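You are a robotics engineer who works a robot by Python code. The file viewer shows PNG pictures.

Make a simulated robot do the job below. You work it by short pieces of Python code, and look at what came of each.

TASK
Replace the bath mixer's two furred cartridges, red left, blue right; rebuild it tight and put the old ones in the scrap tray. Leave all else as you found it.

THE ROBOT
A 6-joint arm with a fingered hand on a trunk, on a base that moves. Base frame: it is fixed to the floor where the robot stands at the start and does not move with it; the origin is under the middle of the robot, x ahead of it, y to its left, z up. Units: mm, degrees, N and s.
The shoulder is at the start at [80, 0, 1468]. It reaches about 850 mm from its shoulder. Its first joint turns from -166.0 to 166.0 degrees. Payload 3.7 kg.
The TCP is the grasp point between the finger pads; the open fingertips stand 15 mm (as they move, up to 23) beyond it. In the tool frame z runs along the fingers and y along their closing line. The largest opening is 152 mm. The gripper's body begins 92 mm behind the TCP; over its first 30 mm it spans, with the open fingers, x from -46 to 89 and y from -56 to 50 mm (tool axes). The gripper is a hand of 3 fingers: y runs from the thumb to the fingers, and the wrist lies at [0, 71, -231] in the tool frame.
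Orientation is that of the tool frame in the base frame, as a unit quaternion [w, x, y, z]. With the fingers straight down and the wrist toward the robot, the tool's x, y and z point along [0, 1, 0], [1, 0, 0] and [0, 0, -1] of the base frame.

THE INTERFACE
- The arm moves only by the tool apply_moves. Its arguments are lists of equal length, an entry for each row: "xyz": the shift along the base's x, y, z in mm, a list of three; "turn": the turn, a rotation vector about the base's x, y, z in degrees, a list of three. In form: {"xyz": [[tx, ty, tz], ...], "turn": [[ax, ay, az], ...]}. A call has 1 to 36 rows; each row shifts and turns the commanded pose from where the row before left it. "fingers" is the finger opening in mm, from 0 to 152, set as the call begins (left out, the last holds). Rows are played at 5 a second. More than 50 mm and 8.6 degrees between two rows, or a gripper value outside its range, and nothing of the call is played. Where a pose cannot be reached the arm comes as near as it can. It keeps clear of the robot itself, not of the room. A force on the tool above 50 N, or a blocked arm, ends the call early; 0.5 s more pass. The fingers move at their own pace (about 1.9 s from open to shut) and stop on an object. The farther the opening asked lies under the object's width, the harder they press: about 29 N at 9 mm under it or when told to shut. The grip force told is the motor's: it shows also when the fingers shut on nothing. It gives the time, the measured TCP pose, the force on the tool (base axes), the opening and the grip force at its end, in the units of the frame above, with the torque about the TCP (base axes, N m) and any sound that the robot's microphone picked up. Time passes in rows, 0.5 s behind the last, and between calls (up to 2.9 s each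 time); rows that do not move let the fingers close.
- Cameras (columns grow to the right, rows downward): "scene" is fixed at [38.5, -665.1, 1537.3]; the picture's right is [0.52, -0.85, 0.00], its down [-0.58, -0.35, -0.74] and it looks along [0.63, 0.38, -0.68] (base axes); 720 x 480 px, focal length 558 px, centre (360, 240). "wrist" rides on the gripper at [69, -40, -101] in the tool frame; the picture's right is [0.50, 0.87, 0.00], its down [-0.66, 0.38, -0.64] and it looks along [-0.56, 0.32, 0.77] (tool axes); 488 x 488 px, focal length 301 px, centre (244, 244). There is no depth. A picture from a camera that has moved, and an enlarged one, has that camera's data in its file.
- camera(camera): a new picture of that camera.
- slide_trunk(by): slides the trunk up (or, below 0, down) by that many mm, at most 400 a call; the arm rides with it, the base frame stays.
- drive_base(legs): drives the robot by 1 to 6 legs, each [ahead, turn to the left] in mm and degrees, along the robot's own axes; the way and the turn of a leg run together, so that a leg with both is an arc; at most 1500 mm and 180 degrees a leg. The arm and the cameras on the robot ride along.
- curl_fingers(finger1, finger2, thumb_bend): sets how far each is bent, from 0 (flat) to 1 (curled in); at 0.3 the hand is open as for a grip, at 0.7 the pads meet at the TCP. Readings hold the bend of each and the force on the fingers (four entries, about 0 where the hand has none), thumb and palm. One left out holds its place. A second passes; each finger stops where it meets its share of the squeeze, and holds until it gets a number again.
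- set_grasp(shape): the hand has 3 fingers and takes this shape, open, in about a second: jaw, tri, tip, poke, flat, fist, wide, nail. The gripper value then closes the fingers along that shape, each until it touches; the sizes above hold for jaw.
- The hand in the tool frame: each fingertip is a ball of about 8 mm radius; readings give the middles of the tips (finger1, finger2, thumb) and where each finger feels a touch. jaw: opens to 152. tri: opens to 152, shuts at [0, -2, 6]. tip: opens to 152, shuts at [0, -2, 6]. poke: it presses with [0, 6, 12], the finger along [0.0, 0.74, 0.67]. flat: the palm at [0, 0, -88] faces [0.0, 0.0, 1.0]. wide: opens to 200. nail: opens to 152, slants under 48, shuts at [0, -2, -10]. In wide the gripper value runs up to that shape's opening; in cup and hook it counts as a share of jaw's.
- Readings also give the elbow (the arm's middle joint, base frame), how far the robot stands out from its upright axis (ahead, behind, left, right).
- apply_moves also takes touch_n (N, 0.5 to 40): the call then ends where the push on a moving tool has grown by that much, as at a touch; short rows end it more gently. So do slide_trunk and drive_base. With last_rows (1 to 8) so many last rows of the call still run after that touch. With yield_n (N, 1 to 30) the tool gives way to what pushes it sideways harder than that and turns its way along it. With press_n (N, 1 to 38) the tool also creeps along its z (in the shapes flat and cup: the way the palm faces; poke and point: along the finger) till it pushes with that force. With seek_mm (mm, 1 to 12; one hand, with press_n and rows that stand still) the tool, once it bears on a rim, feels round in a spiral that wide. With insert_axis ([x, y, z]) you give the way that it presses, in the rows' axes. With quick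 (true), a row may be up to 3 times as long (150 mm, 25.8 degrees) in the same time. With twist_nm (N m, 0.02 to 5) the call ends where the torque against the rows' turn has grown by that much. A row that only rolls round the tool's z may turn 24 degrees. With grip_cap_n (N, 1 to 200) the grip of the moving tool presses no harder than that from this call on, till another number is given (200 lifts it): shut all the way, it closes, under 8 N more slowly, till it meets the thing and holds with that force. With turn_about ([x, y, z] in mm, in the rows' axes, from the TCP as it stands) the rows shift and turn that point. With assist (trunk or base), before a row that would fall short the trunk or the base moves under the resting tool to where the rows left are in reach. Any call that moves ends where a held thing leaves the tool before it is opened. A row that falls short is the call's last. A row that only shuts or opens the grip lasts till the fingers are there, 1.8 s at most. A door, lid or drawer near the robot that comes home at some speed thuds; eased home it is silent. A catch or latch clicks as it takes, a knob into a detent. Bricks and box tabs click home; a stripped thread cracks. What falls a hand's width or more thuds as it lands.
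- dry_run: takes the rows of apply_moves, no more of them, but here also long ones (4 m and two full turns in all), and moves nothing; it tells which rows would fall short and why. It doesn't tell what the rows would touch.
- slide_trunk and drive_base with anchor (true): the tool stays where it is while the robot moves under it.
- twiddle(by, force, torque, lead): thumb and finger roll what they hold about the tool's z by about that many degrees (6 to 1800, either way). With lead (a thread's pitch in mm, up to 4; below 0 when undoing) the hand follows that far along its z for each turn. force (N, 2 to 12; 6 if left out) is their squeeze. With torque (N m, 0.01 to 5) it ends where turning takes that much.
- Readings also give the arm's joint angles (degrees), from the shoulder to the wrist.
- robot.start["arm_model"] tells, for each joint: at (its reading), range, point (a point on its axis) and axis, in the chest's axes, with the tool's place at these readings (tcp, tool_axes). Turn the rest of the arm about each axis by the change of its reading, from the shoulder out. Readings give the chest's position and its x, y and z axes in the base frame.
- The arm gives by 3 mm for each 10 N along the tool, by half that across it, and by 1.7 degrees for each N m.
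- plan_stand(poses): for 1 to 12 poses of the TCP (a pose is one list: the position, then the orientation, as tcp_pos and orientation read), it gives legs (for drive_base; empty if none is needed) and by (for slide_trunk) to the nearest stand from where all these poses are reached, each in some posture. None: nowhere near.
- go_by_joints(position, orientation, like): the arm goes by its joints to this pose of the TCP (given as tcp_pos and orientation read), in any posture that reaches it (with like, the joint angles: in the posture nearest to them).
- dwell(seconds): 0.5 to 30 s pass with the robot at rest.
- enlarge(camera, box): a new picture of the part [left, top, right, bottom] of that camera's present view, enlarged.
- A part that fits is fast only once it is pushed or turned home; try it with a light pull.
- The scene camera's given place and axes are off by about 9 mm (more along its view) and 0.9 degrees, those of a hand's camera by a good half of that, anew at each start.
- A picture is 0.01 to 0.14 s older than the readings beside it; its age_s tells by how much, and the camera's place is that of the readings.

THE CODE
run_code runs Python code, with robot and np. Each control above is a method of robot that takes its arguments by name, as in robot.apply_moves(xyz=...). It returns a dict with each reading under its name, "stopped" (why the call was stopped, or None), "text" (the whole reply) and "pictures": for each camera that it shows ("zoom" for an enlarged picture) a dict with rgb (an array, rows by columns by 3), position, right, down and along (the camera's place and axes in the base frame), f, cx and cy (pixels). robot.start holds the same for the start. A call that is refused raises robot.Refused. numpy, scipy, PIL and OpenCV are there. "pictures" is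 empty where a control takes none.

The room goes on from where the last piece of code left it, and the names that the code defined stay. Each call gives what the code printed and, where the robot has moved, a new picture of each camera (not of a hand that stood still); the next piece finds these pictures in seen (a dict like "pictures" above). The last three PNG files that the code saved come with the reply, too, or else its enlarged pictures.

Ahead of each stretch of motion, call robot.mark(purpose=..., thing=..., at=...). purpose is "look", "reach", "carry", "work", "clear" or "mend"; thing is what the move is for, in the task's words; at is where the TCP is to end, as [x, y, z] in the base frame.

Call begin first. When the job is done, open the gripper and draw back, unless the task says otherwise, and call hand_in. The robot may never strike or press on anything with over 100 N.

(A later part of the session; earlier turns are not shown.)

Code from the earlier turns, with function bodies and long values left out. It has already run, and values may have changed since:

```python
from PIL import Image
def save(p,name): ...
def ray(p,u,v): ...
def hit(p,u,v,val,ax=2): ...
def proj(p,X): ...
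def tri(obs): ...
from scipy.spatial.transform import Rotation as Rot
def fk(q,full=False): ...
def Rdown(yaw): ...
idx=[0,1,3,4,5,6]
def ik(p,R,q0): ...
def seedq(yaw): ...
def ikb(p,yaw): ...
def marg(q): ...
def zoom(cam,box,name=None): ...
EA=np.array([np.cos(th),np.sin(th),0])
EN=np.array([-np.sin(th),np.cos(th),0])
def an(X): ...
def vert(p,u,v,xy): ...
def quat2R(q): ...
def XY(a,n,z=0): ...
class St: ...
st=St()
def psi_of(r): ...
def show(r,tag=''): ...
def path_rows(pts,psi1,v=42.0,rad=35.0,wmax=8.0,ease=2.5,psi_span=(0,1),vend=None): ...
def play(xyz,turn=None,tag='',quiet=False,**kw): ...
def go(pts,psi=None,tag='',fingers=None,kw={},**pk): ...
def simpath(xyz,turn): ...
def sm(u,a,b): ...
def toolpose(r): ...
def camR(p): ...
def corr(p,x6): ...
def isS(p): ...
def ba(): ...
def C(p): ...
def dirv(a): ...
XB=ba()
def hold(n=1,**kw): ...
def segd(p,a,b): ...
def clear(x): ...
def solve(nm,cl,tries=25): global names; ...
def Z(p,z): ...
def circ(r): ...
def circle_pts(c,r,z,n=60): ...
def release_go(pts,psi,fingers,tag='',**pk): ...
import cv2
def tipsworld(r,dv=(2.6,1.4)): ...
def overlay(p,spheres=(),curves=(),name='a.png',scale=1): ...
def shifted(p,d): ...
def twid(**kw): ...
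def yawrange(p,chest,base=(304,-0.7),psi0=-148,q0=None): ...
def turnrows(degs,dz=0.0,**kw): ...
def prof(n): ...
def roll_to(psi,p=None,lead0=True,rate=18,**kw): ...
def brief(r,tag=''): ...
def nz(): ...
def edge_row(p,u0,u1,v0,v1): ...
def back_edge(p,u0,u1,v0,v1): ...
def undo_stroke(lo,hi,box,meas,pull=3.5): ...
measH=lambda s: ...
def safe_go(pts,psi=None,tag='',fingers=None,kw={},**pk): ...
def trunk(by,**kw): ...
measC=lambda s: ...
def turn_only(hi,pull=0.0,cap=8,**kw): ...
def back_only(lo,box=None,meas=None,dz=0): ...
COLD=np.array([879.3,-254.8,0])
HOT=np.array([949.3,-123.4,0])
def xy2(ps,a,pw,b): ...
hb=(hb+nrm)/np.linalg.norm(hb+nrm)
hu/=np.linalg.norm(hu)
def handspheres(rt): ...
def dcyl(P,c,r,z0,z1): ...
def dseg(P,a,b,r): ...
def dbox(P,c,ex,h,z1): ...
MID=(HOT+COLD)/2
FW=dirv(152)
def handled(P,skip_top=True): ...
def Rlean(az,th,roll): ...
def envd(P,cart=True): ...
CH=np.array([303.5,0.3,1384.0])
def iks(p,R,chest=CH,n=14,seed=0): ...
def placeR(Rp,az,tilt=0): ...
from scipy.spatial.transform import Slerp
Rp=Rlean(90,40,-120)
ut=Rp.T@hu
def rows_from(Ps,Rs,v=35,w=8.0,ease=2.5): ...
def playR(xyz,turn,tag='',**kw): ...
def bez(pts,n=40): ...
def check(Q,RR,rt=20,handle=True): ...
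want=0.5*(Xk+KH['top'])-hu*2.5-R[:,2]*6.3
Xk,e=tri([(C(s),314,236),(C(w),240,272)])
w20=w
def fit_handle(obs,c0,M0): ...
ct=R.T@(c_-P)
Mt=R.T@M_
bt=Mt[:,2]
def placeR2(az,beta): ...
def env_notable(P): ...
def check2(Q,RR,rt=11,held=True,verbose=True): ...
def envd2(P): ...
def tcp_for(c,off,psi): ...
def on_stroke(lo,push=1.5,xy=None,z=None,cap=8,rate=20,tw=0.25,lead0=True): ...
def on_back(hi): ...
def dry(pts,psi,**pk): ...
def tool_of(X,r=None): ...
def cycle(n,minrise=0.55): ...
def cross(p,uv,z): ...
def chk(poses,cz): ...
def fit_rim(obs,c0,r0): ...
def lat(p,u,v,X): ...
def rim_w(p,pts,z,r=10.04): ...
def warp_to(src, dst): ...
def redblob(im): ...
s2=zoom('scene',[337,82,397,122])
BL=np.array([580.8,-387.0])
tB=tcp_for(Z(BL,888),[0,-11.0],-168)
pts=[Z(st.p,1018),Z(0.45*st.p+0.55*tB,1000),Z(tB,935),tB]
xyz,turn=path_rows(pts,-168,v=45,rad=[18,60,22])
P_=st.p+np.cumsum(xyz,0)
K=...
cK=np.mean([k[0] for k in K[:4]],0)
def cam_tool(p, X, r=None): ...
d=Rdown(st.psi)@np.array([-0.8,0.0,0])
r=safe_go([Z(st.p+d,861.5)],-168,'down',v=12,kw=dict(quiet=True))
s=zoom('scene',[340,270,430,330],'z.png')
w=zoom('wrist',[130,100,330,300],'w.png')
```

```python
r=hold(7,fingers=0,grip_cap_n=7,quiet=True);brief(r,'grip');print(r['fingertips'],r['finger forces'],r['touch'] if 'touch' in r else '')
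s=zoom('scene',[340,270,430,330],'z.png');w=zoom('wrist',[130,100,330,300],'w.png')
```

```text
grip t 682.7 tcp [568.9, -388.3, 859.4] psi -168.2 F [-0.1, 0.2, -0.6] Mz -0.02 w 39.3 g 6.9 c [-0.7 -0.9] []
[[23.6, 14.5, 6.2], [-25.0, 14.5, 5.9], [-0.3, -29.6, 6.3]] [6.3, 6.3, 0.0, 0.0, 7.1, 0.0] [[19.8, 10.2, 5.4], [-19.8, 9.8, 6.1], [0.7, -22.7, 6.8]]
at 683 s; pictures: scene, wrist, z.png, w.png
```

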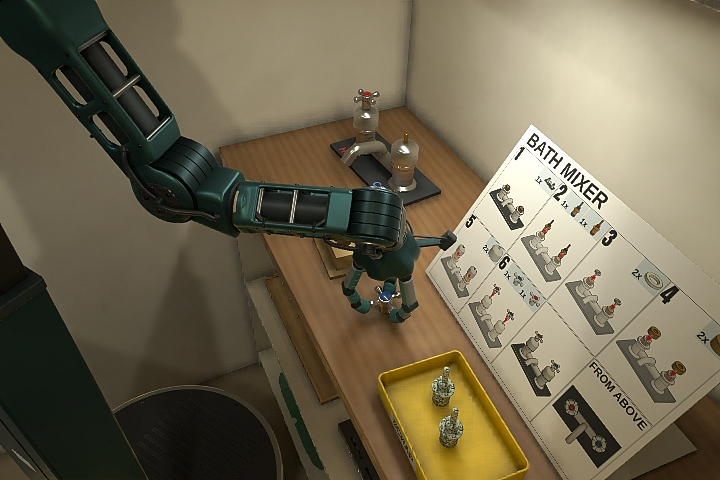

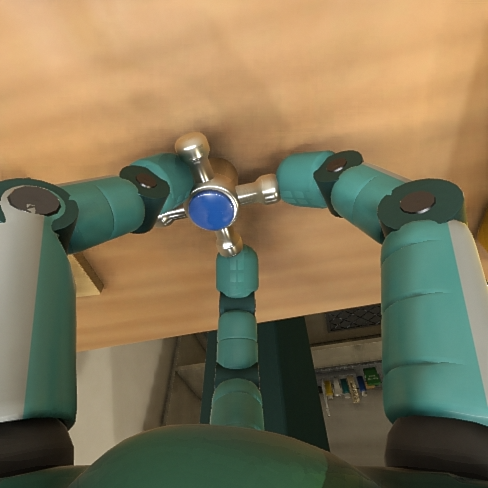

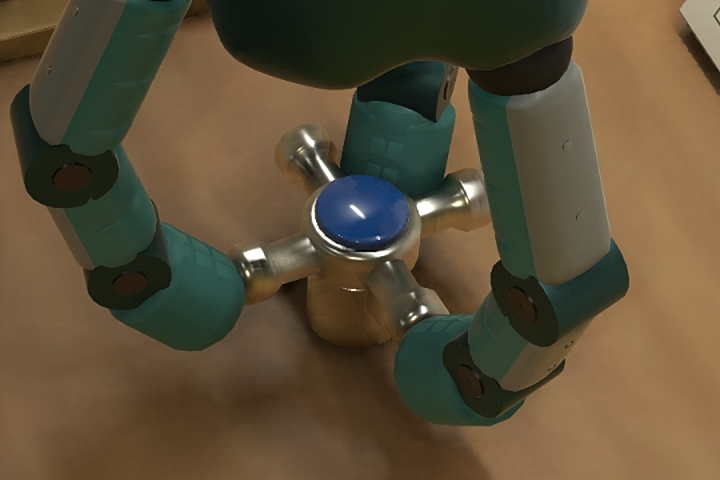

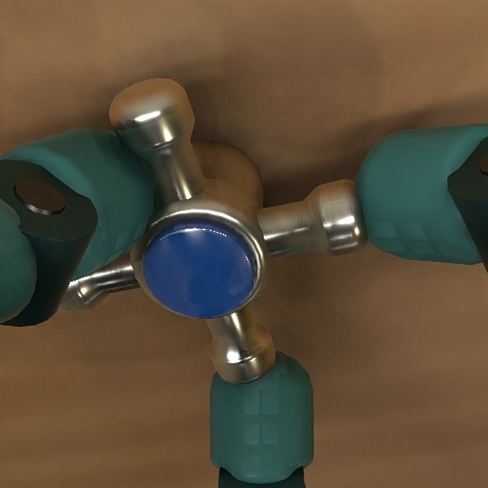

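```python
offH=np.array([-0.3,-10.8])
tC=tcp_for([880.0,-255.0,999],offH,-163.2);print(tC)
pts=[Z(st.p,935),[700,-300,995],Z(tC,1014),tC]
xyz,turn=path_rows(pts,-163.2,v=36,rad=[25,60,9],psi_span=(0.2,0.9))
P_=st.p+np.cumsum(xyz,0);print(np.c_[P_.round(),np.linalg.norm(P_[:,:2]-tC[:2],axis=1).round()])
robot.mark(purpose='carry',thing='blue handle',at=[float(tC[0]),float(tC[1]),973])
r=safe_go(pts,-163.2,'carry blue handle',fingers=0,kw=dict(grip_cap_n=10),v=36,rad=[25,60,9],psi_span=(0.2,0.9))
s3=zoom('scene',[384,110,429,140],'z.png');w3=zoom('wrist',[192,135,252,195])
a=np.clip(w3['rgb'].astype(float)*1.6,0,255).astype(np.uint8);Image.fromarray(cv2.resize(a,None,fx=1.5,fy=1.5,interpolation=cv2.INTER_CUBIC)).save('w.png')
```

```text
[ 869.75 -258.41  999.  ]
[[ 570. -389.  872.  327.]
 [ 570. -389.  900.  327.]
 [ 578. -383.  931.  317.]
 [ 601. -367.  949.  289.]
 [ 628. -349.  962.  258.]
 [ 654. -331.  974.  228.]
 [ 682. -315.  984.  196.]
 [ 712. -302.  993.  163.]
 [ 744. -291.  999.  130.]
 [ 777. -281. 1004.   96.]
 [ 809. -273. 1007.   62.]
 [ 842. -265. 1011.   28.]
 [ 868. -259. 1009.    1.]
 [ 870. -258.  999.    0.]]
carry blue handle t 685.4 stop stopped in row 12: the held thing left the tool; the commanded pose is now the measured one | tcp [775.1, -284.8, 1004.9] cmd [ 775.1 -284.8 1004.9] psi -164.8 tilt [0.14 0.18] | F [-0.1, 0.8, 1.4] M [0.0, -0.01, 0.0] | w 19.3 g 0.1
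     finger forces: [0.0, 0.0, 0.0, 0.0, 0.1, 0.0]
     fingertips: [[15.3, 9.3, 6.0], [-14.9, 8.5, 6.4], [0.1, -19.4, 5.8]]
     joints allow a turn about the tool's z of: [40.0, -30.0]
     heard: thud
     stopped in row 12: the held thing left the tool; the commanded pose is now the measured one
at 686 s; pictures: scene, wrist, z.png, w.png
```

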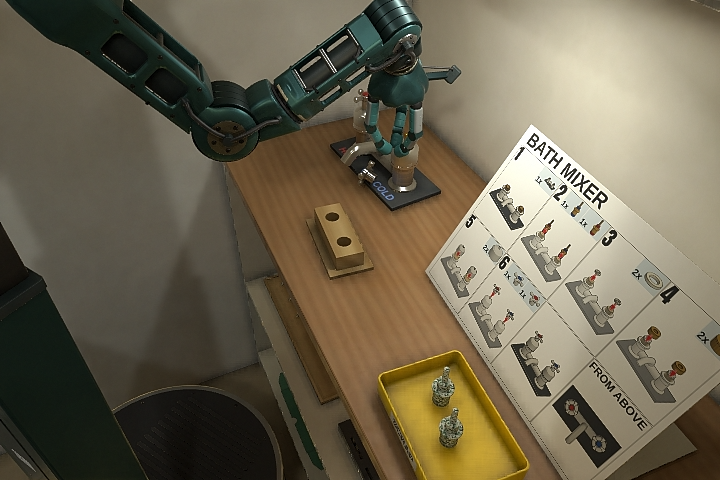

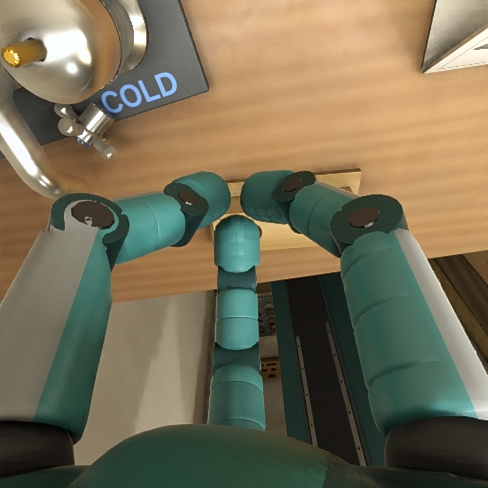

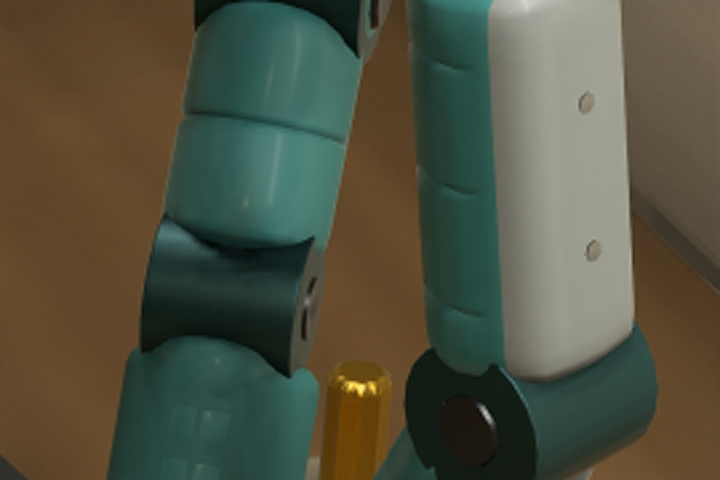

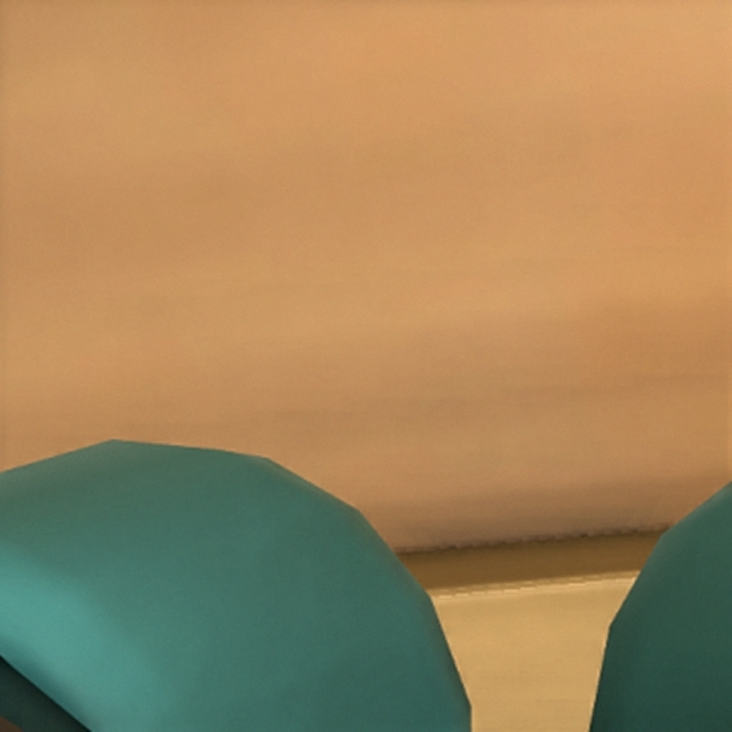

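```python
s=zoom('scene',[332,140,422,200],'z.png');w=zoom('wrist',[20,70,150,200],'w.png');save(robot.camera(camera='scene')['pictures']['scene'],'s.png')
```

```text
at 686 s; pictures: z.png, w.png, s.png
```

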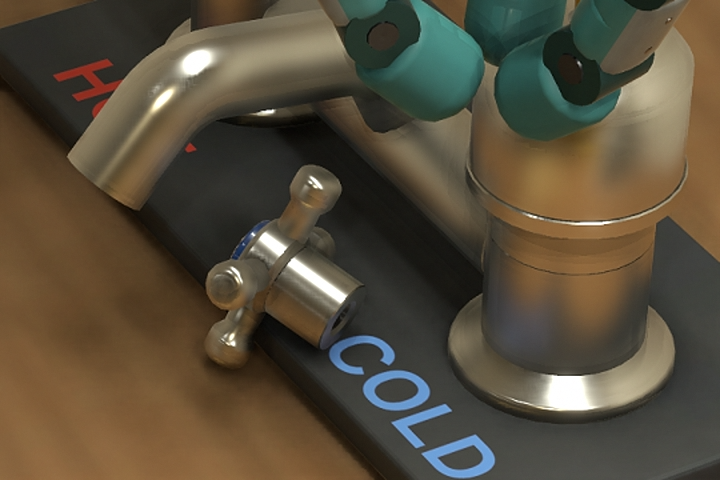

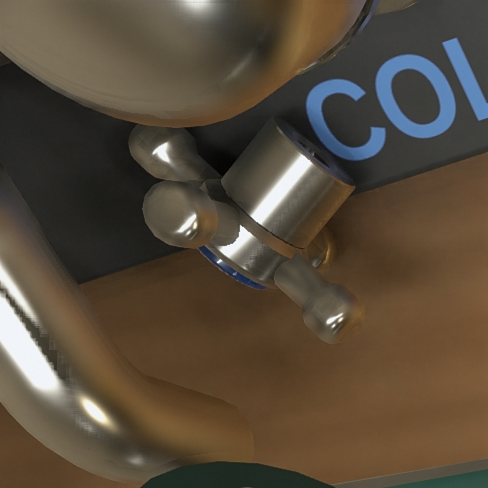

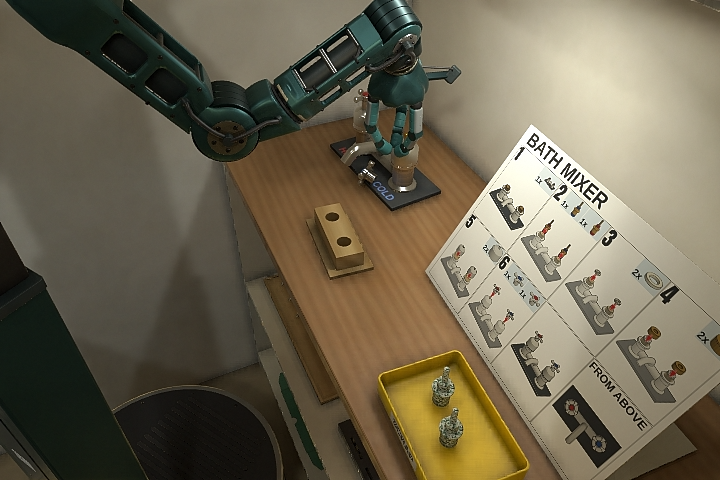

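```python
pts_=dict(top=((315,188),(180,213)),front=((229,284),(332,313)),back=((317,243),(160,152)),bore=((343,317),(313,150)))
Xs_={}
for k,(a,b) in pts_.items():
    X,res=tri([(C(s),*a),(C(w),*b)]);Xs_[k]=X;print(k,X,res)
c0=(Xs_['front']+Xs_['back'])/2;ez=Xs_['bore']-c0;print(np.linalg.norm(ez));ez/=np.linalg.norm(ez);ex=Xs_['top']-c0;ex-=ez*(ex@ez);ex/=np.linalg.norm(ex);M0=np.c_[ex,np.cross(ez,ex),ez]
print(c0,M0, (Xs_['front']-c0)@M0)
fr='left' if (Xs_['front']-c0)@M0[:,1]>0 else 'right';bk='right' if fr=='left' else 'left'
obs=[(s,'top',315,188),(w,'top',180,213),(s,fr,229,284),(w,fr,332,313),(w,bk,160,152),(s,'low',227,345),(s,'bore',343,317),(w,'bore',313,150)]
cH,MH=fit_handle(obs,c0,M0);print(cH,MH)
for k,v in dict(top=[24.4,0,0],low=[-24.4,0,0],right=[0,-24.4,0],left=[0,24.4,0],bore=[0,0,23.0],cap=[0,0,-7.0]).items(): print(k,(cH+MH@v).round(1))
print('spout tip',tri([(C(s),104,183),(C(w),235,435)]))
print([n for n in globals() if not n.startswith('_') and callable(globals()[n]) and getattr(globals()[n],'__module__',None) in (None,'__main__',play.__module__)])
```

```text
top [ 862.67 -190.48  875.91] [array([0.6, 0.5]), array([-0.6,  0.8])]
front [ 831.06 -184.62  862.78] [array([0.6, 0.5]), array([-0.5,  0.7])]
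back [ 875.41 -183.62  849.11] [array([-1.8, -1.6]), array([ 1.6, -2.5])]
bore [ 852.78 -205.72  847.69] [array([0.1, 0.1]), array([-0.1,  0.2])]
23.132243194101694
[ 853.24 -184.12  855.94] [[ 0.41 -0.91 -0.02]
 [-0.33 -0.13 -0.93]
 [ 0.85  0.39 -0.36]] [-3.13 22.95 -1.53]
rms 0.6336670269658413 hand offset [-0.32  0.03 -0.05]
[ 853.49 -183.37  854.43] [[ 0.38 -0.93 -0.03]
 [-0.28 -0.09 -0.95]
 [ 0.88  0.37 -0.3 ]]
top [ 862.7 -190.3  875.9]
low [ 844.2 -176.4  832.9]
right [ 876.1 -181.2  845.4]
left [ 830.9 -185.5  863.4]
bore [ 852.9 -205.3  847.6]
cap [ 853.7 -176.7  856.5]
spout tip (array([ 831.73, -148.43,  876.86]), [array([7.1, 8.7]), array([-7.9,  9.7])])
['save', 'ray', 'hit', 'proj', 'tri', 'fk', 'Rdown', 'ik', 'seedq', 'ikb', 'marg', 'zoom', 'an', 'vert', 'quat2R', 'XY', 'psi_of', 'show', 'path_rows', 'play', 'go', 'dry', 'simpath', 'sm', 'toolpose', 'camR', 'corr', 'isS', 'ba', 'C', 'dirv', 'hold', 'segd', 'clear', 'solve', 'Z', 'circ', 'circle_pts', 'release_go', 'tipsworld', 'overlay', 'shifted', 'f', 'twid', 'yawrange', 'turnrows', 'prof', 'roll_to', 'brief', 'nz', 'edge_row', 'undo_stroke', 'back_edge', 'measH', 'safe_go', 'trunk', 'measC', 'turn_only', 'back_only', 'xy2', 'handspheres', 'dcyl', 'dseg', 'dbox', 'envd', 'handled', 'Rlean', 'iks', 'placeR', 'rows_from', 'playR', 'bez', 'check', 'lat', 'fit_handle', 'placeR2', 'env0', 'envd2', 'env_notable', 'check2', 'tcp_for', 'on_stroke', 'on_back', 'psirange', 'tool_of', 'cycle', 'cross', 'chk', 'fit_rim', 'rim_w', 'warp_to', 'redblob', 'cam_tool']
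at 686 s; pictures: none, as the robot has not moved
```

```python
for i in range(155,165):
    tag,r=st.log[i];R=quat2R(r['orientation'])
    print(i,tag,r['t'],r['tcp_pos'],'z',R[:,2].round(2),'y',R[:,1].round(2),'w',r['gripper_width'],r['fingertips'],r['joint angles'])
print(st.R if hasattr(st,'R') else None)
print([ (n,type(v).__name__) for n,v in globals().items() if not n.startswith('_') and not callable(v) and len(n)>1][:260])
```

```text
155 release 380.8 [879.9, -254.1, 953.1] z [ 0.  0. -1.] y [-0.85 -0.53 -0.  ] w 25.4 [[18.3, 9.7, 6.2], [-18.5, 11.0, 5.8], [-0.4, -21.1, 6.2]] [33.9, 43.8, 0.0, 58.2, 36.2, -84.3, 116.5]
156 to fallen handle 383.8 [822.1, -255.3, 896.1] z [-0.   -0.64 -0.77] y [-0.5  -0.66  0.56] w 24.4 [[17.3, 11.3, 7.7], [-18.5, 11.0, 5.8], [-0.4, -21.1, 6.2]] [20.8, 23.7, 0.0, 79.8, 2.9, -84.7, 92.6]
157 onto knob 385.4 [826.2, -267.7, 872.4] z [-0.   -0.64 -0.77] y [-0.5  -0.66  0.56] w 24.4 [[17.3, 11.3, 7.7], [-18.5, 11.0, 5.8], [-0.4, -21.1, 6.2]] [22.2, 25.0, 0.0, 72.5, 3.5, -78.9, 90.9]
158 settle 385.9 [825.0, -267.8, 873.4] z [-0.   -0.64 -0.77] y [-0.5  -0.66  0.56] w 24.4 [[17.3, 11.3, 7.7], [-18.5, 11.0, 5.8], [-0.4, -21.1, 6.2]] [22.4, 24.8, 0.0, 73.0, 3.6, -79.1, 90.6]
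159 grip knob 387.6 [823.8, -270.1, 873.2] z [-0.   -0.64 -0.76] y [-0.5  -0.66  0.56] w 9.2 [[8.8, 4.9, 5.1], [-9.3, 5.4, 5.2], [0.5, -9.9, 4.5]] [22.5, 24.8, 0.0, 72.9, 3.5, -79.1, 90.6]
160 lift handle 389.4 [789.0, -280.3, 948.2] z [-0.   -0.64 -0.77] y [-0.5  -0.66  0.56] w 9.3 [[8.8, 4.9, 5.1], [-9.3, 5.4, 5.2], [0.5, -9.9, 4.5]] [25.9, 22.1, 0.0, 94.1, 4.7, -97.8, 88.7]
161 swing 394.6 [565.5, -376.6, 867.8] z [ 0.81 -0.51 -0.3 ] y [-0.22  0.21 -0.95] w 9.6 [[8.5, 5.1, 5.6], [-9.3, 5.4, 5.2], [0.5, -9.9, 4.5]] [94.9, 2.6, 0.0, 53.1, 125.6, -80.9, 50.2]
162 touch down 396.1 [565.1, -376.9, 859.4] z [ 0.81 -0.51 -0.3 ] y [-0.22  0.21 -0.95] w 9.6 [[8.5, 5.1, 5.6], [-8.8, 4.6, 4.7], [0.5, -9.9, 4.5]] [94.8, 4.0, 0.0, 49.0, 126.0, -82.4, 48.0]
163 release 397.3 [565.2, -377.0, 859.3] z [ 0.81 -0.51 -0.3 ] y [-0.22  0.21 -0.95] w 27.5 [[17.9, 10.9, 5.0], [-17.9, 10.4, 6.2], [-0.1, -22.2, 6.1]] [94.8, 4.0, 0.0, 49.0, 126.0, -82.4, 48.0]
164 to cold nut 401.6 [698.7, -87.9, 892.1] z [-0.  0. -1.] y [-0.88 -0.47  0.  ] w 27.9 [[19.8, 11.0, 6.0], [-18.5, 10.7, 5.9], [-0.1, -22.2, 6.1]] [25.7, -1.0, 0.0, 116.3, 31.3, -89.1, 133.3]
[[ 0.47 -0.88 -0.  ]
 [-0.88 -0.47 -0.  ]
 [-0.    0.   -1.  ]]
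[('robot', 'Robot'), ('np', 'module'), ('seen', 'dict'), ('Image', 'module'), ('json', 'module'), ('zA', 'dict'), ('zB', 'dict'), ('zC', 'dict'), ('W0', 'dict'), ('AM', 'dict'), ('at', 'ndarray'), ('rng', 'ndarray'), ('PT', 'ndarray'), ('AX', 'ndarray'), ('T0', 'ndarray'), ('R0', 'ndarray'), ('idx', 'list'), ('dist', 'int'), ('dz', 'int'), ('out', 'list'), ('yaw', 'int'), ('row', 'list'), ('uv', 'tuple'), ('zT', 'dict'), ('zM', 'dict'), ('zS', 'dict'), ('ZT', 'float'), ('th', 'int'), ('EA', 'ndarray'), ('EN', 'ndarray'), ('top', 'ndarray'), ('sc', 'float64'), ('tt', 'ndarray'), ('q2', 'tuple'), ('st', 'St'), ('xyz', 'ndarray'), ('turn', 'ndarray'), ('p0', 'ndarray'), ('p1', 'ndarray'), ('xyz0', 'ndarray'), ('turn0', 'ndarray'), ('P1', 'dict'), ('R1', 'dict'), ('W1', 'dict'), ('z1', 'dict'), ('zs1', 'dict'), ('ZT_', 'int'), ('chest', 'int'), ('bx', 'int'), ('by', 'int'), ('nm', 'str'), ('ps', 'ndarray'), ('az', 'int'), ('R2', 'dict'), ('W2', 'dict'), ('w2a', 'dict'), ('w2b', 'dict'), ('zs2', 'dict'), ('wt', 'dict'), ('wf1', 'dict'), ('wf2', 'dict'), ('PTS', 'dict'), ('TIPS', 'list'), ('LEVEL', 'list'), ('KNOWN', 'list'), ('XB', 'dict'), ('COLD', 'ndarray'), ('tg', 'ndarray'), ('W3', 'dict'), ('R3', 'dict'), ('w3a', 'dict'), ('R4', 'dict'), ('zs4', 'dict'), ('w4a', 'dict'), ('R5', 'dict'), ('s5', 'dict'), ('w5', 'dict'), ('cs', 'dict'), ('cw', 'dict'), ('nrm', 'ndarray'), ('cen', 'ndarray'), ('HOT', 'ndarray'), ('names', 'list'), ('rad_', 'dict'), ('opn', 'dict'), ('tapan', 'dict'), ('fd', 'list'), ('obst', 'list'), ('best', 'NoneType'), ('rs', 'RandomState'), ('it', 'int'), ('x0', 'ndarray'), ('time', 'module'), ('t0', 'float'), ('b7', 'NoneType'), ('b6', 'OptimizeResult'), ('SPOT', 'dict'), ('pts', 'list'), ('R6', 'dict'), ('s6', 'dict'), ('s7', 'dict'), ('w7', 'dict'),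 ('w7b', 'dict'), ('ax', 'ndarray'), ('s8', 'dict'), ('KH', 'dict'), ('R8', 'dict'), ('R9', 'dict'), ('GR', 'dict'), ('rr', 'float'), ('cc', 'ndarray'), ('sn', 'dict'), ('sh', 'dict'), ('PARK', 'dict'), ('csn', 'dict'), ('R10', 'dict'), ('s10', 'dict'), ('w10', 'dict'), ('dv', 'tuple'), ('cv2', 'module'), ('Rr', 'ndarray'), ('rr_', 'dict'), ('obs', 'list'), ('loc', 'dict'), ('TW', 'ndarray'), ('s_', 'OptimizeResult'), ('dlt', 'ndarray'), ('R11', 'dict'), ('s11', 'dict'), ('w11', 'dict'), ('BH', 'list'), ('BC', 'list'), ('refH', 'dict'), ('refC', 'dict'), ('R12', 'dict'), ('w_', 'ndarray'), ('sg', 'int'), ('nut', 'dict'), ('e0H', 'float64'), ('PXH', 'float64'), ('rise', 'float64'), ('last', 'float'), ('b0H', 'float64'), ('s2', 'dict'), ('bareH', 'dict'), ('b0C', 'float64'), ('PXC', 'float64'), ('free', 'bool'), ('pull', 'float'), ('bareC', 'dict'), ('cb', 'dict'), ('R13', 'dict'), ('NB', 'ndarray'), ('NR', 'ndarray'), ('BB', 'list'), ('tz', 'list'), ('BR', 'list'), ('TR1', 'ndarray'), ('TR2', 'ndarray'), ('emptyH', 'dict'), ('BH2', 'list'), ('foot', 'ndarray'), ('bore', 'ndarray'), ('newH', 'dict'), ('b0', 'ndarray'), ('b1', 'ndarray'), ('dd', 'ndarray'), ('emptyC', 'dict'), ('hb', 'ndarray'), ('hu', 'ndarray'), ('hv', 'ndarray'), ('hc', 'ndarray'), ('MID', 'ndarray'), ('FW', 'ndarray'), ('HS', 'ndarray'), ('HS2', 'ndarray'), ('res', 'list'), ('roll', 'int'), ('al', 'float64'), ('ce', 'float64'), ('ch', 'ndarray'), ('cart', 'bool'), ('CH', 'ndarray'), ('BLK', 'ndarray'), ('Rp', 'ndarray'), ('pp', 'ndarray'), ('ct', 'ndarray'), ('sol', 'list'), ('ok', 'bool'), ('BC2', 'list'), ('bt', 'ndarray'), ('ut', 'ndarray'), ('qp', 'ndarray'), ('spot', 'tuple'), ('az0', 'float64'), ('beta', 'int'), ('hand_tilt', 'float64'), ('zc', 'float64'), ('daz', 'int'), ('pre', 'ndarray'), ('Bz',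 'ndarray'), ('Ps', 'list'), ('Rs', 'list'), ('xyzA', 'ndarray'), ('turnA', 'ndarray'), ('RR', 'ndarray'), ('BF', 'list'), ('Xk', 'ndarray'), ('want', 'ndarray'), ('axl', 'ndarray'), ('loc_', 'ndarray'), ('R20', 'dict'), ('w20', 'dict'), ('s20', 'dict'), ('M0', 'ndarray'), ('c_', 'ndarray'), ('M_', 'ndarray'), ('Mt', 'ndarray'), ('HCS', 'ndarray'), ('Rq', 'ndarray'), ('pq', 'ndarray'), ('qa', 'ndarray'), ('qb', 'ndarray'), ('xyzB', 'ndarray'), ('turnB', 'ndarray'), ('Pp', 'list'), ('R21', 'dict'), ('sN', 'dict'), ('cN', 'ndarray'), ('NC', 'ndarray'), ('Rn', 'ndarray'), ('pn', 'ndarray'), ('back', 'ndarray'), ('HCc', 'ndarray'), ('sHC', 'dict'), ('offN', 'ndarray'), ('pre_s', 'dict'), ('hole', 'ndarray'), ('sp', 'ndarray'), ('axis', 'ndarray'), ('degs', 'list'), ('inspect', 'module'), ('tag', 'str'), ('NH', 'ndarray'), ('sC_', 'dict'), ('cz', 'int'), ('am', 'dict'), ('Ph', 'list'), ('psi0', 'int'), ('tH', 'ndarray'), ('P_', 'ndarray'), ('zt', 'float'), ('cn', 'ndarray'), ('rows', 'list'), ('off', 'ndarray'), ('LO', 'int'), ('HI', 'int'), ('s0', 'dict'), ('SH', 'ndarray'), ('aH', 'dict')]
at 686 s; pictures: none, as the robot has not moved
```

```python
print('ct',ct,'ut',ut,'bt',bt,'want',want,'Xk',Xk,'CH',CH,'MID',MID,'FW',FW);print(Mt)
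LAT=np.array([FW[1],-FW[0],0]);print(LAT)
def on_plane(p,u,v,X0,n):
    o,d=ray(C(p),u,v);return o+d*((X0-o)@n)/(d@n)
SP=np.array([on_plane(s,u,v,Z(MID,0),LAT) for u,v in [(104,183),(135,140),(170,103),(215,80),(270,66),(345,50)]]);print(SP.round(1),((SP-Z(MID,0))@FW).round(1))
ov=[(X,11) for X in SP]+[(cH+MH@v,6.7) for v in ([24.4,0,0],[-24.4,0,0],[0,24.4,0],[0,-24.4,0])]
overlay(w,ov,name='a.png');overlay(s,ov,name='b.png')
if 'w20' in globals(): save(w20,'c.png')
```

```text
ct [-0.77 -1.07 20.74] ut [ 0.09 -0.11 -0.99] bt [0.06 1.   0.07] want [ 825.04 -268.13  872.83] Xk [ 823.36 -271.48  871.24] CH [ 303.5    0.3 1384. ] MID [ 914.3 -189.1    0. ] FW [-0.88  0.47  0.  ]
[[-0.01 -1.    0.06]
 [ 0.07  0.06  1.  ]
 [-1.    0.01  0.07]]
[0.47 0.88 0.  ]
[[ 832.7 -145.7  877.9]
 [ 840.6 -149.9  888.1]
 [ 849.5 -154.7  896. ]
 [ 861.1 -160.8  898.7]
 [ 875.4 -168.4  897.8]
 [ 895.2 -179.   895.6]] [92.5 83.5 73.4 60.3 44.1 21.6]
at 686 s; pictures: a.png, b.png, c.png
```

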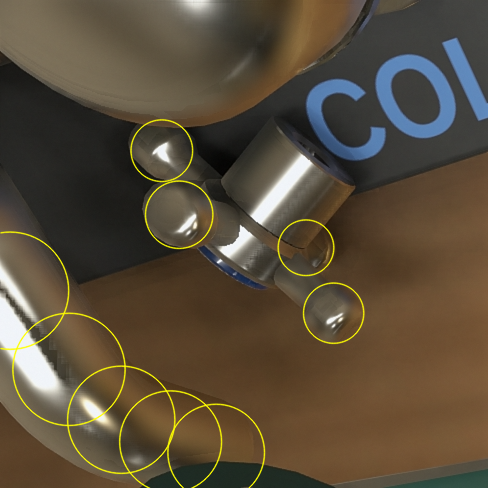

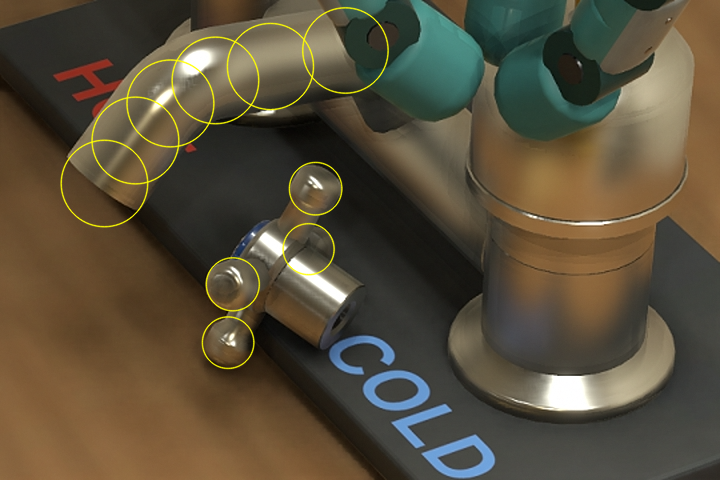

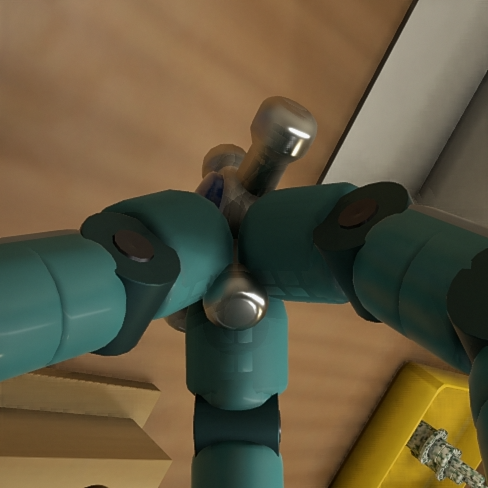

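```python
sc_=Z((XB['st_fl']+XB['st_nr'])/2,0);exs=Z(XB['st_fl']-XB['st_nl'],0);exs/=np.linalg.norm(exs)
nrm_=np.array([-267,147.]);nrm_/=np.linalg.norm(nrm_)
def env3(P,names=False,spindle=True):
    a=P@EA;n=P@EN
    D=dict(table=np.where(a>560,P[:,2]-826.5,np.hypot(np.maximum(P[:,2]-826.5,0),560-a)),plate=dbox(P,MID,dirv(-28.2),(60,130),838),
      sheet=np.maximum((a-795)*nrm_[0]+(P[:,2]-827)*nrm_[1],n-52),stand=np.minimum(dbox(P,sc_,exs,(25,70),867),dbox(P,sc_,exs,(41,80),833)),
      hot=np.minimum(dcyl(P,HOT,28,838,939),dcyl(P,HOT,31,939,974)),cold=np.minimum(dcyl(P,COLD,28,838,929),dcyl(P,COLD,17,838,939)),
      bridge=np.minimum(dseg(P,Z(HOT,862),Z(COLD,862),13),dseg(P,Z(MID,865),SP[-1],13)),
      spout=np.min([dseg(P,(SP[0]*0.7+SP[1]*0.3) if i==0 else SP[i],SP[i+1],11.3) for i in range(5)],axis=0))
    if spindle: D['spindle']=dcyl(P,COLD,4,900,961)
    A=np.array(list(D.values()))
    return (A.min(0),np.array(list(D))[A.argmin(0)]) if names else A.min(0)
def hand_env(p,R,rt,extra=None,**k):
    H=np.vstack([handspheres(rt),[[0,45,-200,50]]]+([extra] if extra is not None else []));W=p+H[:,:3]@R.T;E,nm=env3(W,True,**k);E=E-H[:,3];i=E.argmin();return E[i],str(nm[i]),int(i)
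def Rgrasp(zt,neck,phi):
    zt=zt/np.linalg.norm(zt);e=neck-zt*(neck@zt);e/=np.linalg.norm(e);f_=np.cross(zt,e);c_,s_=np.cos(np.radians(phi)),np.sin(np.radians(phi))
    return np.c_[c_*e-s_*f_,s_*e+c_*f_,zt]
KN=cH+MH@[0,24.4,0];ex_,ey_,ez_=MH.T
print('pick: clearance by phi (rows) and steepening (cols 0,10,20,30), gamma 0/-10')
for phi in range(0,120,15):
    o=[]
    for gam in (0,-10):
      for beta in (0,10,20,30):
        zt=-ey_-np.tan(np.radians(beta))*ex_+np.tan(np.radians(gam))*ez_;R=Rgrasp(zt,ez_,phi-120)
        o.append(min([hand_env(KN-R[:,2]*(2.5+b),R,19) for b in (0,12,25,40)]))
    print(phi-120,['%.0f %s'%x[:2] for x in o])
print('place')
CHn=np.array(st.r['chest position'])
for phi in range(-180,180,30):
    R=Rgrasp(dirv(-28.2),np.array([0,0,-1.]),phi);p=Z(COLD,965)-R[:,2]*20.7
    print(phi,'%.0f %s %d'%hand_env(p,R,10,spindle=False),[(q[idx].round().astype(int).tolist(),round(marg(q))) for q in iks(p,R,CHn,n=10)])
```

```text
pick: clearance by phi (rows) and steepening (cols 0,10,20,30), gamma 0/-10
-120 ['-27 stand', '-27 stand', '-14 stand', '3 spout', '-34 stand', '-39 stand', '-21 stand', '3 stand']
-105 ['-38 stand', '-42 stand', '-19 stand', '4 spout', '-45 stand', '-44 stand', '-28 stand', '-5 stand']
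-90 ['-45 stand', '-35 stand', '-19 stand', '-3 spout', '-42 stand', '-33 stand', '-20 stand', '-3 stand']
-75 ['-42 stand', '-24 stand', '-8 stand', '-8 spout', '-26 table', '-18 stand', '-3 spout', '-6 spout']
-60 ['-30 stand', '-9 spout', '-10 spout', '-12 spout', '-23 stand', '-9 stand', '-7 spout', '-9 spout']
-45 ['-18 stand', '-12 spout', '-13 spout', '-14 spout', '-24 stand', '-7 spout', '-8 spout', '-10 spout']
-30 ['-18 stand', '-11 spout', '-12 spout', '-12 spout', '-21 stand', '-6 spout', '-7 spout', '-8 spout']
-15 ['-15 stand', '-4 spout', '-5 spout', '-5 spout', '-16 stand', '-1 spout', '-2 spout', '-3 spout']
place
-180 -1 cold 16 [([39, 5, 72, 100, -52, -17], 63), ([39, 5, 72, -80, 52, 163], 3)]
-150 7 cold 15 [([37, 3, 82, 68, -46, -12], 65), ([37, 3, 82, -112, 46, 168], 4)]
-120 -1 cold 29 [([33, 2, 90, 33, -44, -4], 57)]
-90 -5 cold 29 [([26, 2, 92, -2, -44, 3], 55)]
-60 -1 cold 29 [([19, 2, 89, -37, -46, 10], 58), ([19, 2, 89, 143, 46, -170], 2)]
-30 7 cold 28 [([15, 4, 81, -69, -50, 14], 65), ([15, 4, 81, 111, 50, -166], 5)]
0 -1 cold 3 [([13, 6, 70, -99, -56, 16], 59)]
30 -5 cold 3 [([15, 9, 58, -127, -64, 15], 37)]
60 -1 cold 3 [([19, 12, 47, -153, -71, 9], 11)]
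90 -5 stand 41 []
120 -5 stand 41 [([33, 11, 48, 156, -69, -12], 8)]
150 -5 cold 16 [([37, 8, 59, 129, -60, -17], 35)]
at 686 s; pictures: none, as the robot has not moved
```

```python
print('first recovery: arm dir',hu.round(2),'neck',hb.round(2),'in tool',(Rp.T@hu).round(2),(Rp.T@hb).round(2))
def hparts(P):
    return np.min([dseg(P,cH-ez_*0,cH+ez_*13,10.8),dseg(P,cH+ex_*24.4,cH-ex_*24.4,5),np.linalg.norm(P-(cH+ex_*24.4),axis=1)-7,np.linalg.norm(P-(cH-ex_*24.4),axis=1)-7],axis=0)
out=[]
for gam in (10,0,-10,-20,-30):
  for beta in (10,15,20,25,30,35,40):
    zt=-ey_-np.tan(np.radians(beta))*ex_+np.tan(np.radians(gam))*ez_;zt/=np.linalg.norm(zt);offax=np.degrees(np.arccos(-zt@ey_))
    for phi in range(-180,180,10):
        R=Rgrasp(zt,ez_,phi)
        e=min([hand_env(KN-R[:,2]*(2.5+b),R,18.5) for b in (0,12,25,40)])
        if e[0]>2.5:
            H=handspheres(18.5);eh=(hparts(KN-R[:,2]*2.5+H[:,:3]@R.T)-H[:,3]).min()
            out.append((offax,gam,beta,phi,e[0],e[1],eh))
out.sort()
q_now=np.array(st.r['joint angles'])
for o in out[:70]:
    zt=-ey_-np.tan(np.radians(o[2]))*ex_+np.tan(np.radians(o[1]))*ez_;R=Rgrasp(zt,ez_,o[3])
    q,e=ik(KN-R[:,2]*2.5-CHn,R,np.array([20,10,0,90,0,-70,60.]))
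    print('off %.0f gam %d beta %d phi %d env %.1f %s handle %.1f'%o,q[idx].round(),round(e,1))
```

```text
first recovery: arm dir [0.13 0.68 0.72] neck [-0.48 -0.6   0.64] in tool [ 0.09 -0.11 -0.99] [ 0.02  0.99 -0.11]
off 10 gam 0 beta 10 phi 0 env 3.5 plate handle -0.6 [ 43.   5.  63. 123. -48.  69.] 0.0
off 10 gam 0 beta 10 phi 10 env 3.4 plate handle -0.1 [ 44.   7.  60. 119. -56.  63.] 0.0
off 10 gam 0 beta 10 phi 20 env 4.5 plate handle 1.4 [ 46.   9.  57. 115. -63.  57.] 0.0
off 10 gam 0 beta 10 phi 120 env 3.5 plate handle -0.6 [ 46.  19.  59.  59. -94.  -2.] 0.0
off 10 gam 0 beta 10 phi 130 env 3.4 plate handle -0.1 [ 45.  18.  62.  53. -95.  -7.] 0.0
off 10 gam 0 beta 10 phi 140 env 4.5 plate handle 1.4 [ 44.  18.  66.  47. -94. -13.] 0.0
off 14 gam -10 beta 10 phi 150 env 4.1 plate handle -3.0 [ 46.  24.  53.  44. -96. -31.] 0.0
off 14 gam 10 beta 10 phi 0 env 2.7 spout handle -0.5 [ 36.  -0.  72. 131. -34.  57.] 0.0
off 14 gam 10 beta 10 phi 10 env 6.0 plate handle -0.7 [ 38.   1.  70. 124. -41.  56.] 0.0
off 14 gam 10 beta 10 phi 20 env 4.2 spout handle 0.2 [ 40.   2.  68. 117. -48.  53.] 0.0
off 14 gam 10 beta 10 phi 120 env 2.7 spout handle -0.5 [ 43.  12.  73.  55. -87.   9.] 0.0
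off 14 gam 10 beta 10 phi 130 env 6.0 plate handle -0.7 [ 42.  12.  75.  49. -88.   4.] 0.0
off 14 gam 10 beta 10 phi 140 env 4.2 spout handle 0.2 [ 40.  12.  77.  42. -89.  -1.] 0.0
off 15 gam 0 beta 15 phi 0 env 3.8 spout handle -2.1 [ 43.   4.  68. 112. -44.  80.] 0.0
off 15 gam 0 beta 15 phi 10 env 3.8 plate handle -1.5 [ 44.   6.  65. 110. -52.  73.] 0.0
off 15 gam 0 beta 15 phi 20 env 4.5 plate handle 0.3 [ 46.   8.  62. 107. -60.  66.] 0.0
off 15 gam 0 beta 15 phi 120 env 3.8 spout handle -2.1 [ 45.  21.  59.  56. -97.   3.] 0.0
off 15 gam 0 beta 15 phi 130 env 3.8 plate handle -1.5 [ 44.  20.  62.  50. -98.  -3.] 0.0
off 15 gam 0 beta 15 phi 140 env 4.5 plate handle 0.3 [ 43.  20.  65.  44. -98.  -9.] 0.0
off 18 gam 10 beta 15 phi 0 env 2.6 spout handle -2.0 [ 36.  -0.  76. 116. -30.  72.] 0.0
off 18 gam 10 beta 15 phi 10 env 6.5 plate handle -2.1 [ 38.   1.  74. 111. -38.  68.] 0.0
off 18 gam 10 beta 15 phi 20 env 3.0 spout handle -0.9 [ 40.   2.  73. 106. -46.  64.] 0.0
off 18 gam 10 beta 15 phi 120 env 2.6 spout handle -2.0 [ 42.  14.  73.  52. -91.  14.] 0.0
off 18 gam 10 beta 15 phi 130 env 6.5 plate handle -2.1 [ 41.  14.  75.  46. -92.   8.] 0.0
off 18 gam 10 beta 15 phi 140 env 3.0 spout handle -0.9 [ 39.  14.  77.  39. -93.   2.] 0.0
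off 18 gam -10 beta 15 phi 150 env 3.0 spout handle -2.8 [  45.   27.   52.   41. -100.  -28.] 0.0
off 20 gam 0 beta 20 phi 0 env 3.6 spout handle -3.3 [ 42.   5.  72. 100. -42.  91.] 0.0
off 20 gam 0 beta 20 phi 10 env 4.3 plate handle -2.6 [ 44.   7.  69. 100. -50.  82.] 0.0
off 20 gam 0 beta 20 phi 20 env 3.6 spout handle -0.7 [ 45.   9.  66.  99. -58.  75.] 0.0
off 20 gam 0 beta 20 phi 120 env 3.6 spout handle -3.3 [  44.   23.   59.   53. -100.    7.] 0.0
off 20 gam 0 beta 20 phi 130 env 4.3 plate handle -2.6 [  43.   23.   61.   47. -101.    1.] 0.0
off 20 gam 0 beta 20 phi 140 env 3.6 spout handle -0.7 [  42.   22.   63.   41. -102.   -6.] 0.0
off 22 gam -10 beta 20 phi 0 env 3.1 plate handle -3.3 [ 47.  11.  61. 103. -55.  91.] 0.0
off 22 gam -10 beta 20 phi 120 env 3.1 plate handle -3.3 [  47.   34.   35.   54. -102.   -7.] 0.0
off 22 gam 10 beta 20 phi 0 env 2.5 spout handle -3.3 [ 36.   1.  80.  99. -29.  88.] 0.0
off 22 gam 10 beta 20 phi 10 env 7.0 plate handle -3.2 [ 38.   2.  78.  98. -37.  81.] 0.0
off 22 gam 10 beta 20 phi 120 env 2.5 spout handle -3.3 [ 41.  17.  72.  49. -95.  17.] 0.0
off 22 gam 10 beta 20 phi 130 env 7.0 plate handle -3.2 [ 40.  17.  74.  43. -97.  11.] 0.0
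off 25 gam 0 beta 25 phi 0 env 3.4 spout handle -4.8 [ 42.   6.  75.  89. -42. 102.] 0.0
off 25 gam 0 beta 25 phi 10 env 4.8 plate handle -3.9 [ 43.   8.  72.  91. -50.  92.] 0.0
off 25 gam 0 beta 25 phi 20 env 2.5 spout handle -1.5 [ 45.   9.  69.  91. -58.  83.] 0.0
off 25 gam 0 beta 25 phi 120 env 3.4 spout handle -4.8 [  43.   26.   57.   51. -103.   11.] 0.0
off 25 gam 0 beta 25 phi 130 env 4.8 plate handle -3.9 [  42.   26.   59.   45. -104.    4.] 0.0
off 25 gam 0 beta 25 phi 140 env 2.5 spout handle -1.5 [  41.   25.   61.   39. -105.   -3.] 0.0
off 26 gam -10 beta 25 phi 0 env 4.1 plate handle -4.8 [ 46.  11.  65.  94. -53. 100.] 0.0
off 26 gam -10 beta 25 phi 10 env 2.6 plate handle -3.3 [ 47.  14.  60.  96. -61.  90.] 0.0
off 26 gam -10 beta 25 phi 120 env 4.1 plate handle -4.8 [  45.   36.   33.   51. -104.   -4.] 0.0
off 26 gam -10 beta 25 phi 130 env 2.6 plate handle -3.3 [  45.   35.   37.   46. -104.  -10.] 0.0
off 26 gam 10 beta 25 phi 10 env 5.9 spout handle -4.5 [ 38.   3.  80.  85. -38.  93.] 0.0
off 26 gam 10 beta 25 phi 130 env 5.9 spout handle -4.5 [  39.   20.   71.   41. -101.   14.] 0.0
off 30 gam 0 beta 30 phi -120 env 3.1 spout handle -6.3 [ 29.  15.  84. -10. -80. -74.] 0.0
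off 30 gam 0 beta 30 phi -110 env 4.8 stand handle -5.2 [ 28.  13.  86. -11. -74. -81.] 0.0
off 30 gam 0 beta 30 phi 0 env 3.1 spout handle -6.3 [ 41.   7.  77.  78. -43. 112.] 0.0
off 30 gam 0 beta 30 phi 10 env 5.4 plate handle -5.2 [ 43.   9.  74.  82. -51. 101.] 0.0
off 30 gam 0 beta 30 phi 120 env 3.1 spout handle -6.3 [  42.   29.   54.   48. -105.   14.] 0.0
off 30 gam 0 beta 30 phi 130 env 5.4 plate handle -5.2 [  41.   29.   55.   42. -106.    6.] 0.0
off 31 gam -20 beta 25 phi 0 env 2.5 plate handle -4.7 [ 49.  19.  49.  99. -64.  96.] 0.0
off 31 gam -20 beta 25 phi 120 env 2.5 plate handle -4.7 [  47.   44.   14.   51. -102.  -15.] 18.5
off 31 gam -10 beta 30 phi -120 env 2.7 stand handle -6.3 [ 33.  17.  79.  -0. -79. -83.] 0.0
off 31 gam -10 beta 30 phi 0 env 4.5 spout handle -6.3 [ 45.  12.  67.  85. -53. 109.] 0.0
off 31 gam -10 beta 30 phi 10 env 3.3 plate handle -4.8 [ 46.  14.  63.  88. -60.  98.] 0.0
off 31 gam -10 beta 30 phi 20 env 2.7 plate handle -1.9 [ 47.  17.  59.  90. -67.  88.] 0.0
off 31 gam -10 beta 30 phi 120 env 4.5 spout handle -6.3 [  44.   40.   28.   49. -104.   -1.] 0.0
off 31 gam -10 beta 30 phi 130 env 3.3 plate handle -4.8 [  43.   39.   32.   43. -105.   -7.] 0.0
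off 31 gam -10 beta 30 phi 140 env 2.7 plate handle -1.9 [  42.   37.   37.   38. -106.  -13.] 0.0
off 31 gam 10 beta 30 phi -110 env 4.9 spout handle -5.7 [ 23.  11.  88. -22. -76. -71.] 0.0
off 31 gam 10 beta 30 phi 10 env 4.9 spout handle -5.7 [ 38.   5.  82.  74. -41. 104.] 0.0
off 31 gam 10 beta 30 phi 130 env 4.9 spout handle -5.7 [  38.   23.   68.   39. -104.   16.] 0.0
off 32 gam -30 beta 15 phi 160 env 2.6 plate handle -10.9 [ 47.  44.  14.  37. -91. -60.] 20.6
off 32 gam -30 beta 15 phi 170 env 3.1 spout handle -11.0 [ 46.  44.  14.  35. -87. -68.] 13.2
at 686 s; pictures: none, as the robot has not moved
```

```python
st.R=quat2R(st.r['orientation'])
def grasp(beta,gam,phi):
    zt=-ey_-np.tan(np.radians(beta))*ex_+np.tan(np.radians(gam))*ez_;return Rgrasp(zt,ez_,phi)
def detail(p,R,rt):
    H=np.vstack([handspheres(rt),[[0,45,-200,50]]]);W=p+H[:,:3]@R.T;E,nm=env3(W,True);E=E-H[:,3]
    return {str(k):round(E[nm==k].min(),1) for k in set(nm)}
for b,g,ph in [(10,5,10),(12,5,8),(14,5,8),(14,6,10),(12,8,10),(16,5,8)]:
    R=grasp(b,g,ph);print(b,g,ph,R[:,2].round(2),detail(KN-R[:,2]*1.5,R,19),detail(KN-R[:,2]*30,R,19))
RG=grasp(13,6,9);PG=KN-RG[:,2]*1.5;PRE=KN-RG[:,2]*28
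Bz=bez([st.p,st.p+[-15,45,5],PRE-RG[:,2]*75+[0,0,25],PRE],40)
tt=np.linspace(0,1,40);Rs=Slerp([0,1],Rot.from_matrix([st.R,RG]))(np.clip(tt/0.85,0,1)).as_matrix()
xyzA,turnA,Q,RR=rows_from(Bz,Rs,v=30,w=7.5)
def check3(Q,RR,rt,q0=None,extra=None,**k):
    q=np.array(st.r['joint angles']) if q0 is None else q0
    for p,R in zip(Q,RR):
        q,e=ik(p-np.array(st.r['chest position']),R,q);print(p.round(),R[:,2].round(2),'env %.0f %s %d'%hand_env(p,R,rt,extra,**k),q[idx].round(),round(e,1))
    return q
qpre=check3(Q,RR,19)
print(robot.dry_run(xyz=np.vstack([xyzA,PG-PRE]).round(3).tolist(),turn=np.vstack([turnA,[0,0,0]]).round(3).tolist())['text'])
```

```text
10 5 10 [ 0.84  0.05 -0.54] {'stand': np.float64(17.0), 'spout': np.float64(8.8), 'cold': np.float64(70.9), 'plate': np.float64(3.5), 'table': np.float64(16.8)} {'stand': np.float64(21.9), 'spout': np.float64(15.7), 'table': np.float64(26.5)}
12 5 8 [ 0.82  0.06 -0.57] {'stand': np.float64(19.8), 'spout': np.float64(7.7), 'cold': np.float64(68.9), 'plate': np.float64(3.7), 'table': np.float64(16.9)} {'stand': np.float64(23.7), 'spout': np.float64(15.0), 'table': np.float64(26.9)}
14 5 8 [ 0.8   0.07 -0.59] {'stand': np.float64(23.6), 'spout': np.float64(7.7), 'cold': np.float64(65.8), 'plate': np.float64(3.9), 'table': np.float64(17.9)} {'cold': np.float64(92.8), 'stand': np.float64(27.0), 'spout': np.float64(14.9), 'table': np.float64(28.2)}
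14 6 10 [ 0.8   0.06 -0.6 ] {'stand': np.float64(24.9), 'spout': np.float64(8.6), 'cold': np.float64(65.5), 'plate': np.float64(4.2), 'table': np.float64(19.3)} {'cold': np.float64(92.8), 'stand': np.float64(28.3), 'spout': np.float64(15.1), 'table': np.float64(29.4)}
12 8 10 [ 0.81  0.01 -0.58] {'stand': np.float64(22.0), 'spout': np.float64(8.7), 'cold': np.float64(70.2), 'plate': np.float64(4.5), 'table': np.float64(19.2)} {'stand': np.float64(24.6), 'spout': np.float64(14.4), 'table': np.float64(29.1)}
16 5 8 [ 0.78  0.08 -0.62] {'stand': np.float64(27.3), 'spout': np.float64(7.7), 'cold': np.float64(62.7), 'plate': np.float64(4.1), 'table': np.float64(18.9)} {'stand': np.float64(30.4), 'spout': np.float64(14.8), 'cold': np.float64(73.3), 'plate': np.float64(29.6), 'table': np.float64(29.4)}
[ 775. -285. 1005.] [ 0.  0. -1.] env 74 spindle 30 [ 43.  31.  92.  34. -98. 134.] 0.0
[ 774. -280. 1005.] [ 0.04  0.01 -1.  ] env 75 spindle 30 [ 44.  29.  95.  35. -97. 135.] 0.0
[ 770. -269. 1004.] [ 0.13  0.03 -0.99] env 78 spindle 30 [ 45.  25. 100.  39. -94. 136.] 0.0
[ 766. -254.  999.] [ 0.25  0.05 -0.97] env 82 spindle 30 [ 47.  19. 106.  43. -88. 137.] 0.0
[ 764. -240.  990.] [ 0.36  0.06 -0.93] env 81 cold 26 [ 48.  13. 109.  48. -81. 135.] 0.0
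[ 763. -227.  978.] [ 0.47  0.07 -0.88] env 78 cold 26 [ 50.   7. 110.  54. -73. 131.] 0.0
[ 764. -215.  963.] [ 0.57  0.08 -0.82] env 74 cold 26 [ 50.   2. 108.  61. -64. 124.] 0.0
[ 769. -205.  946.] [ 0.66  0.07 -0.74] env 67 stand 13 [ 50.  -2. 104.  72. -56. 114.] 0.0
[ 777. -197.  927.] [ 0.75  0.06 -0.66] env 50 stand 4 [ 49.  -5.  97.  86. -50.  99.] 0.0
[ 789. -190.  905.] [ 0.81  0.05 -0.59] env 32 spout 13 [ 47.  -4.  87. 102. -47.  83.] 0.0
[ 803. -188.  887.] [ 0.81  0.05 -0.59] env 17 spout 13 [ 45.  -2.  80. 107. -46.  76.] 0.0
[ 808. -187.  880.] [ 0.81  0.05 -0.59] env 14 spout 13 [ 44.  -1.  78. 110. -45.  73.] 0.0
every row is in reach
fingertips at the last pose, as now bent (base frame): [[832.0, -193.0, 855.0], [833.0, -175.0, 856.0], [842.0, -186.0, 869.0]]
at 686 s; pictures: scene, wrist
```

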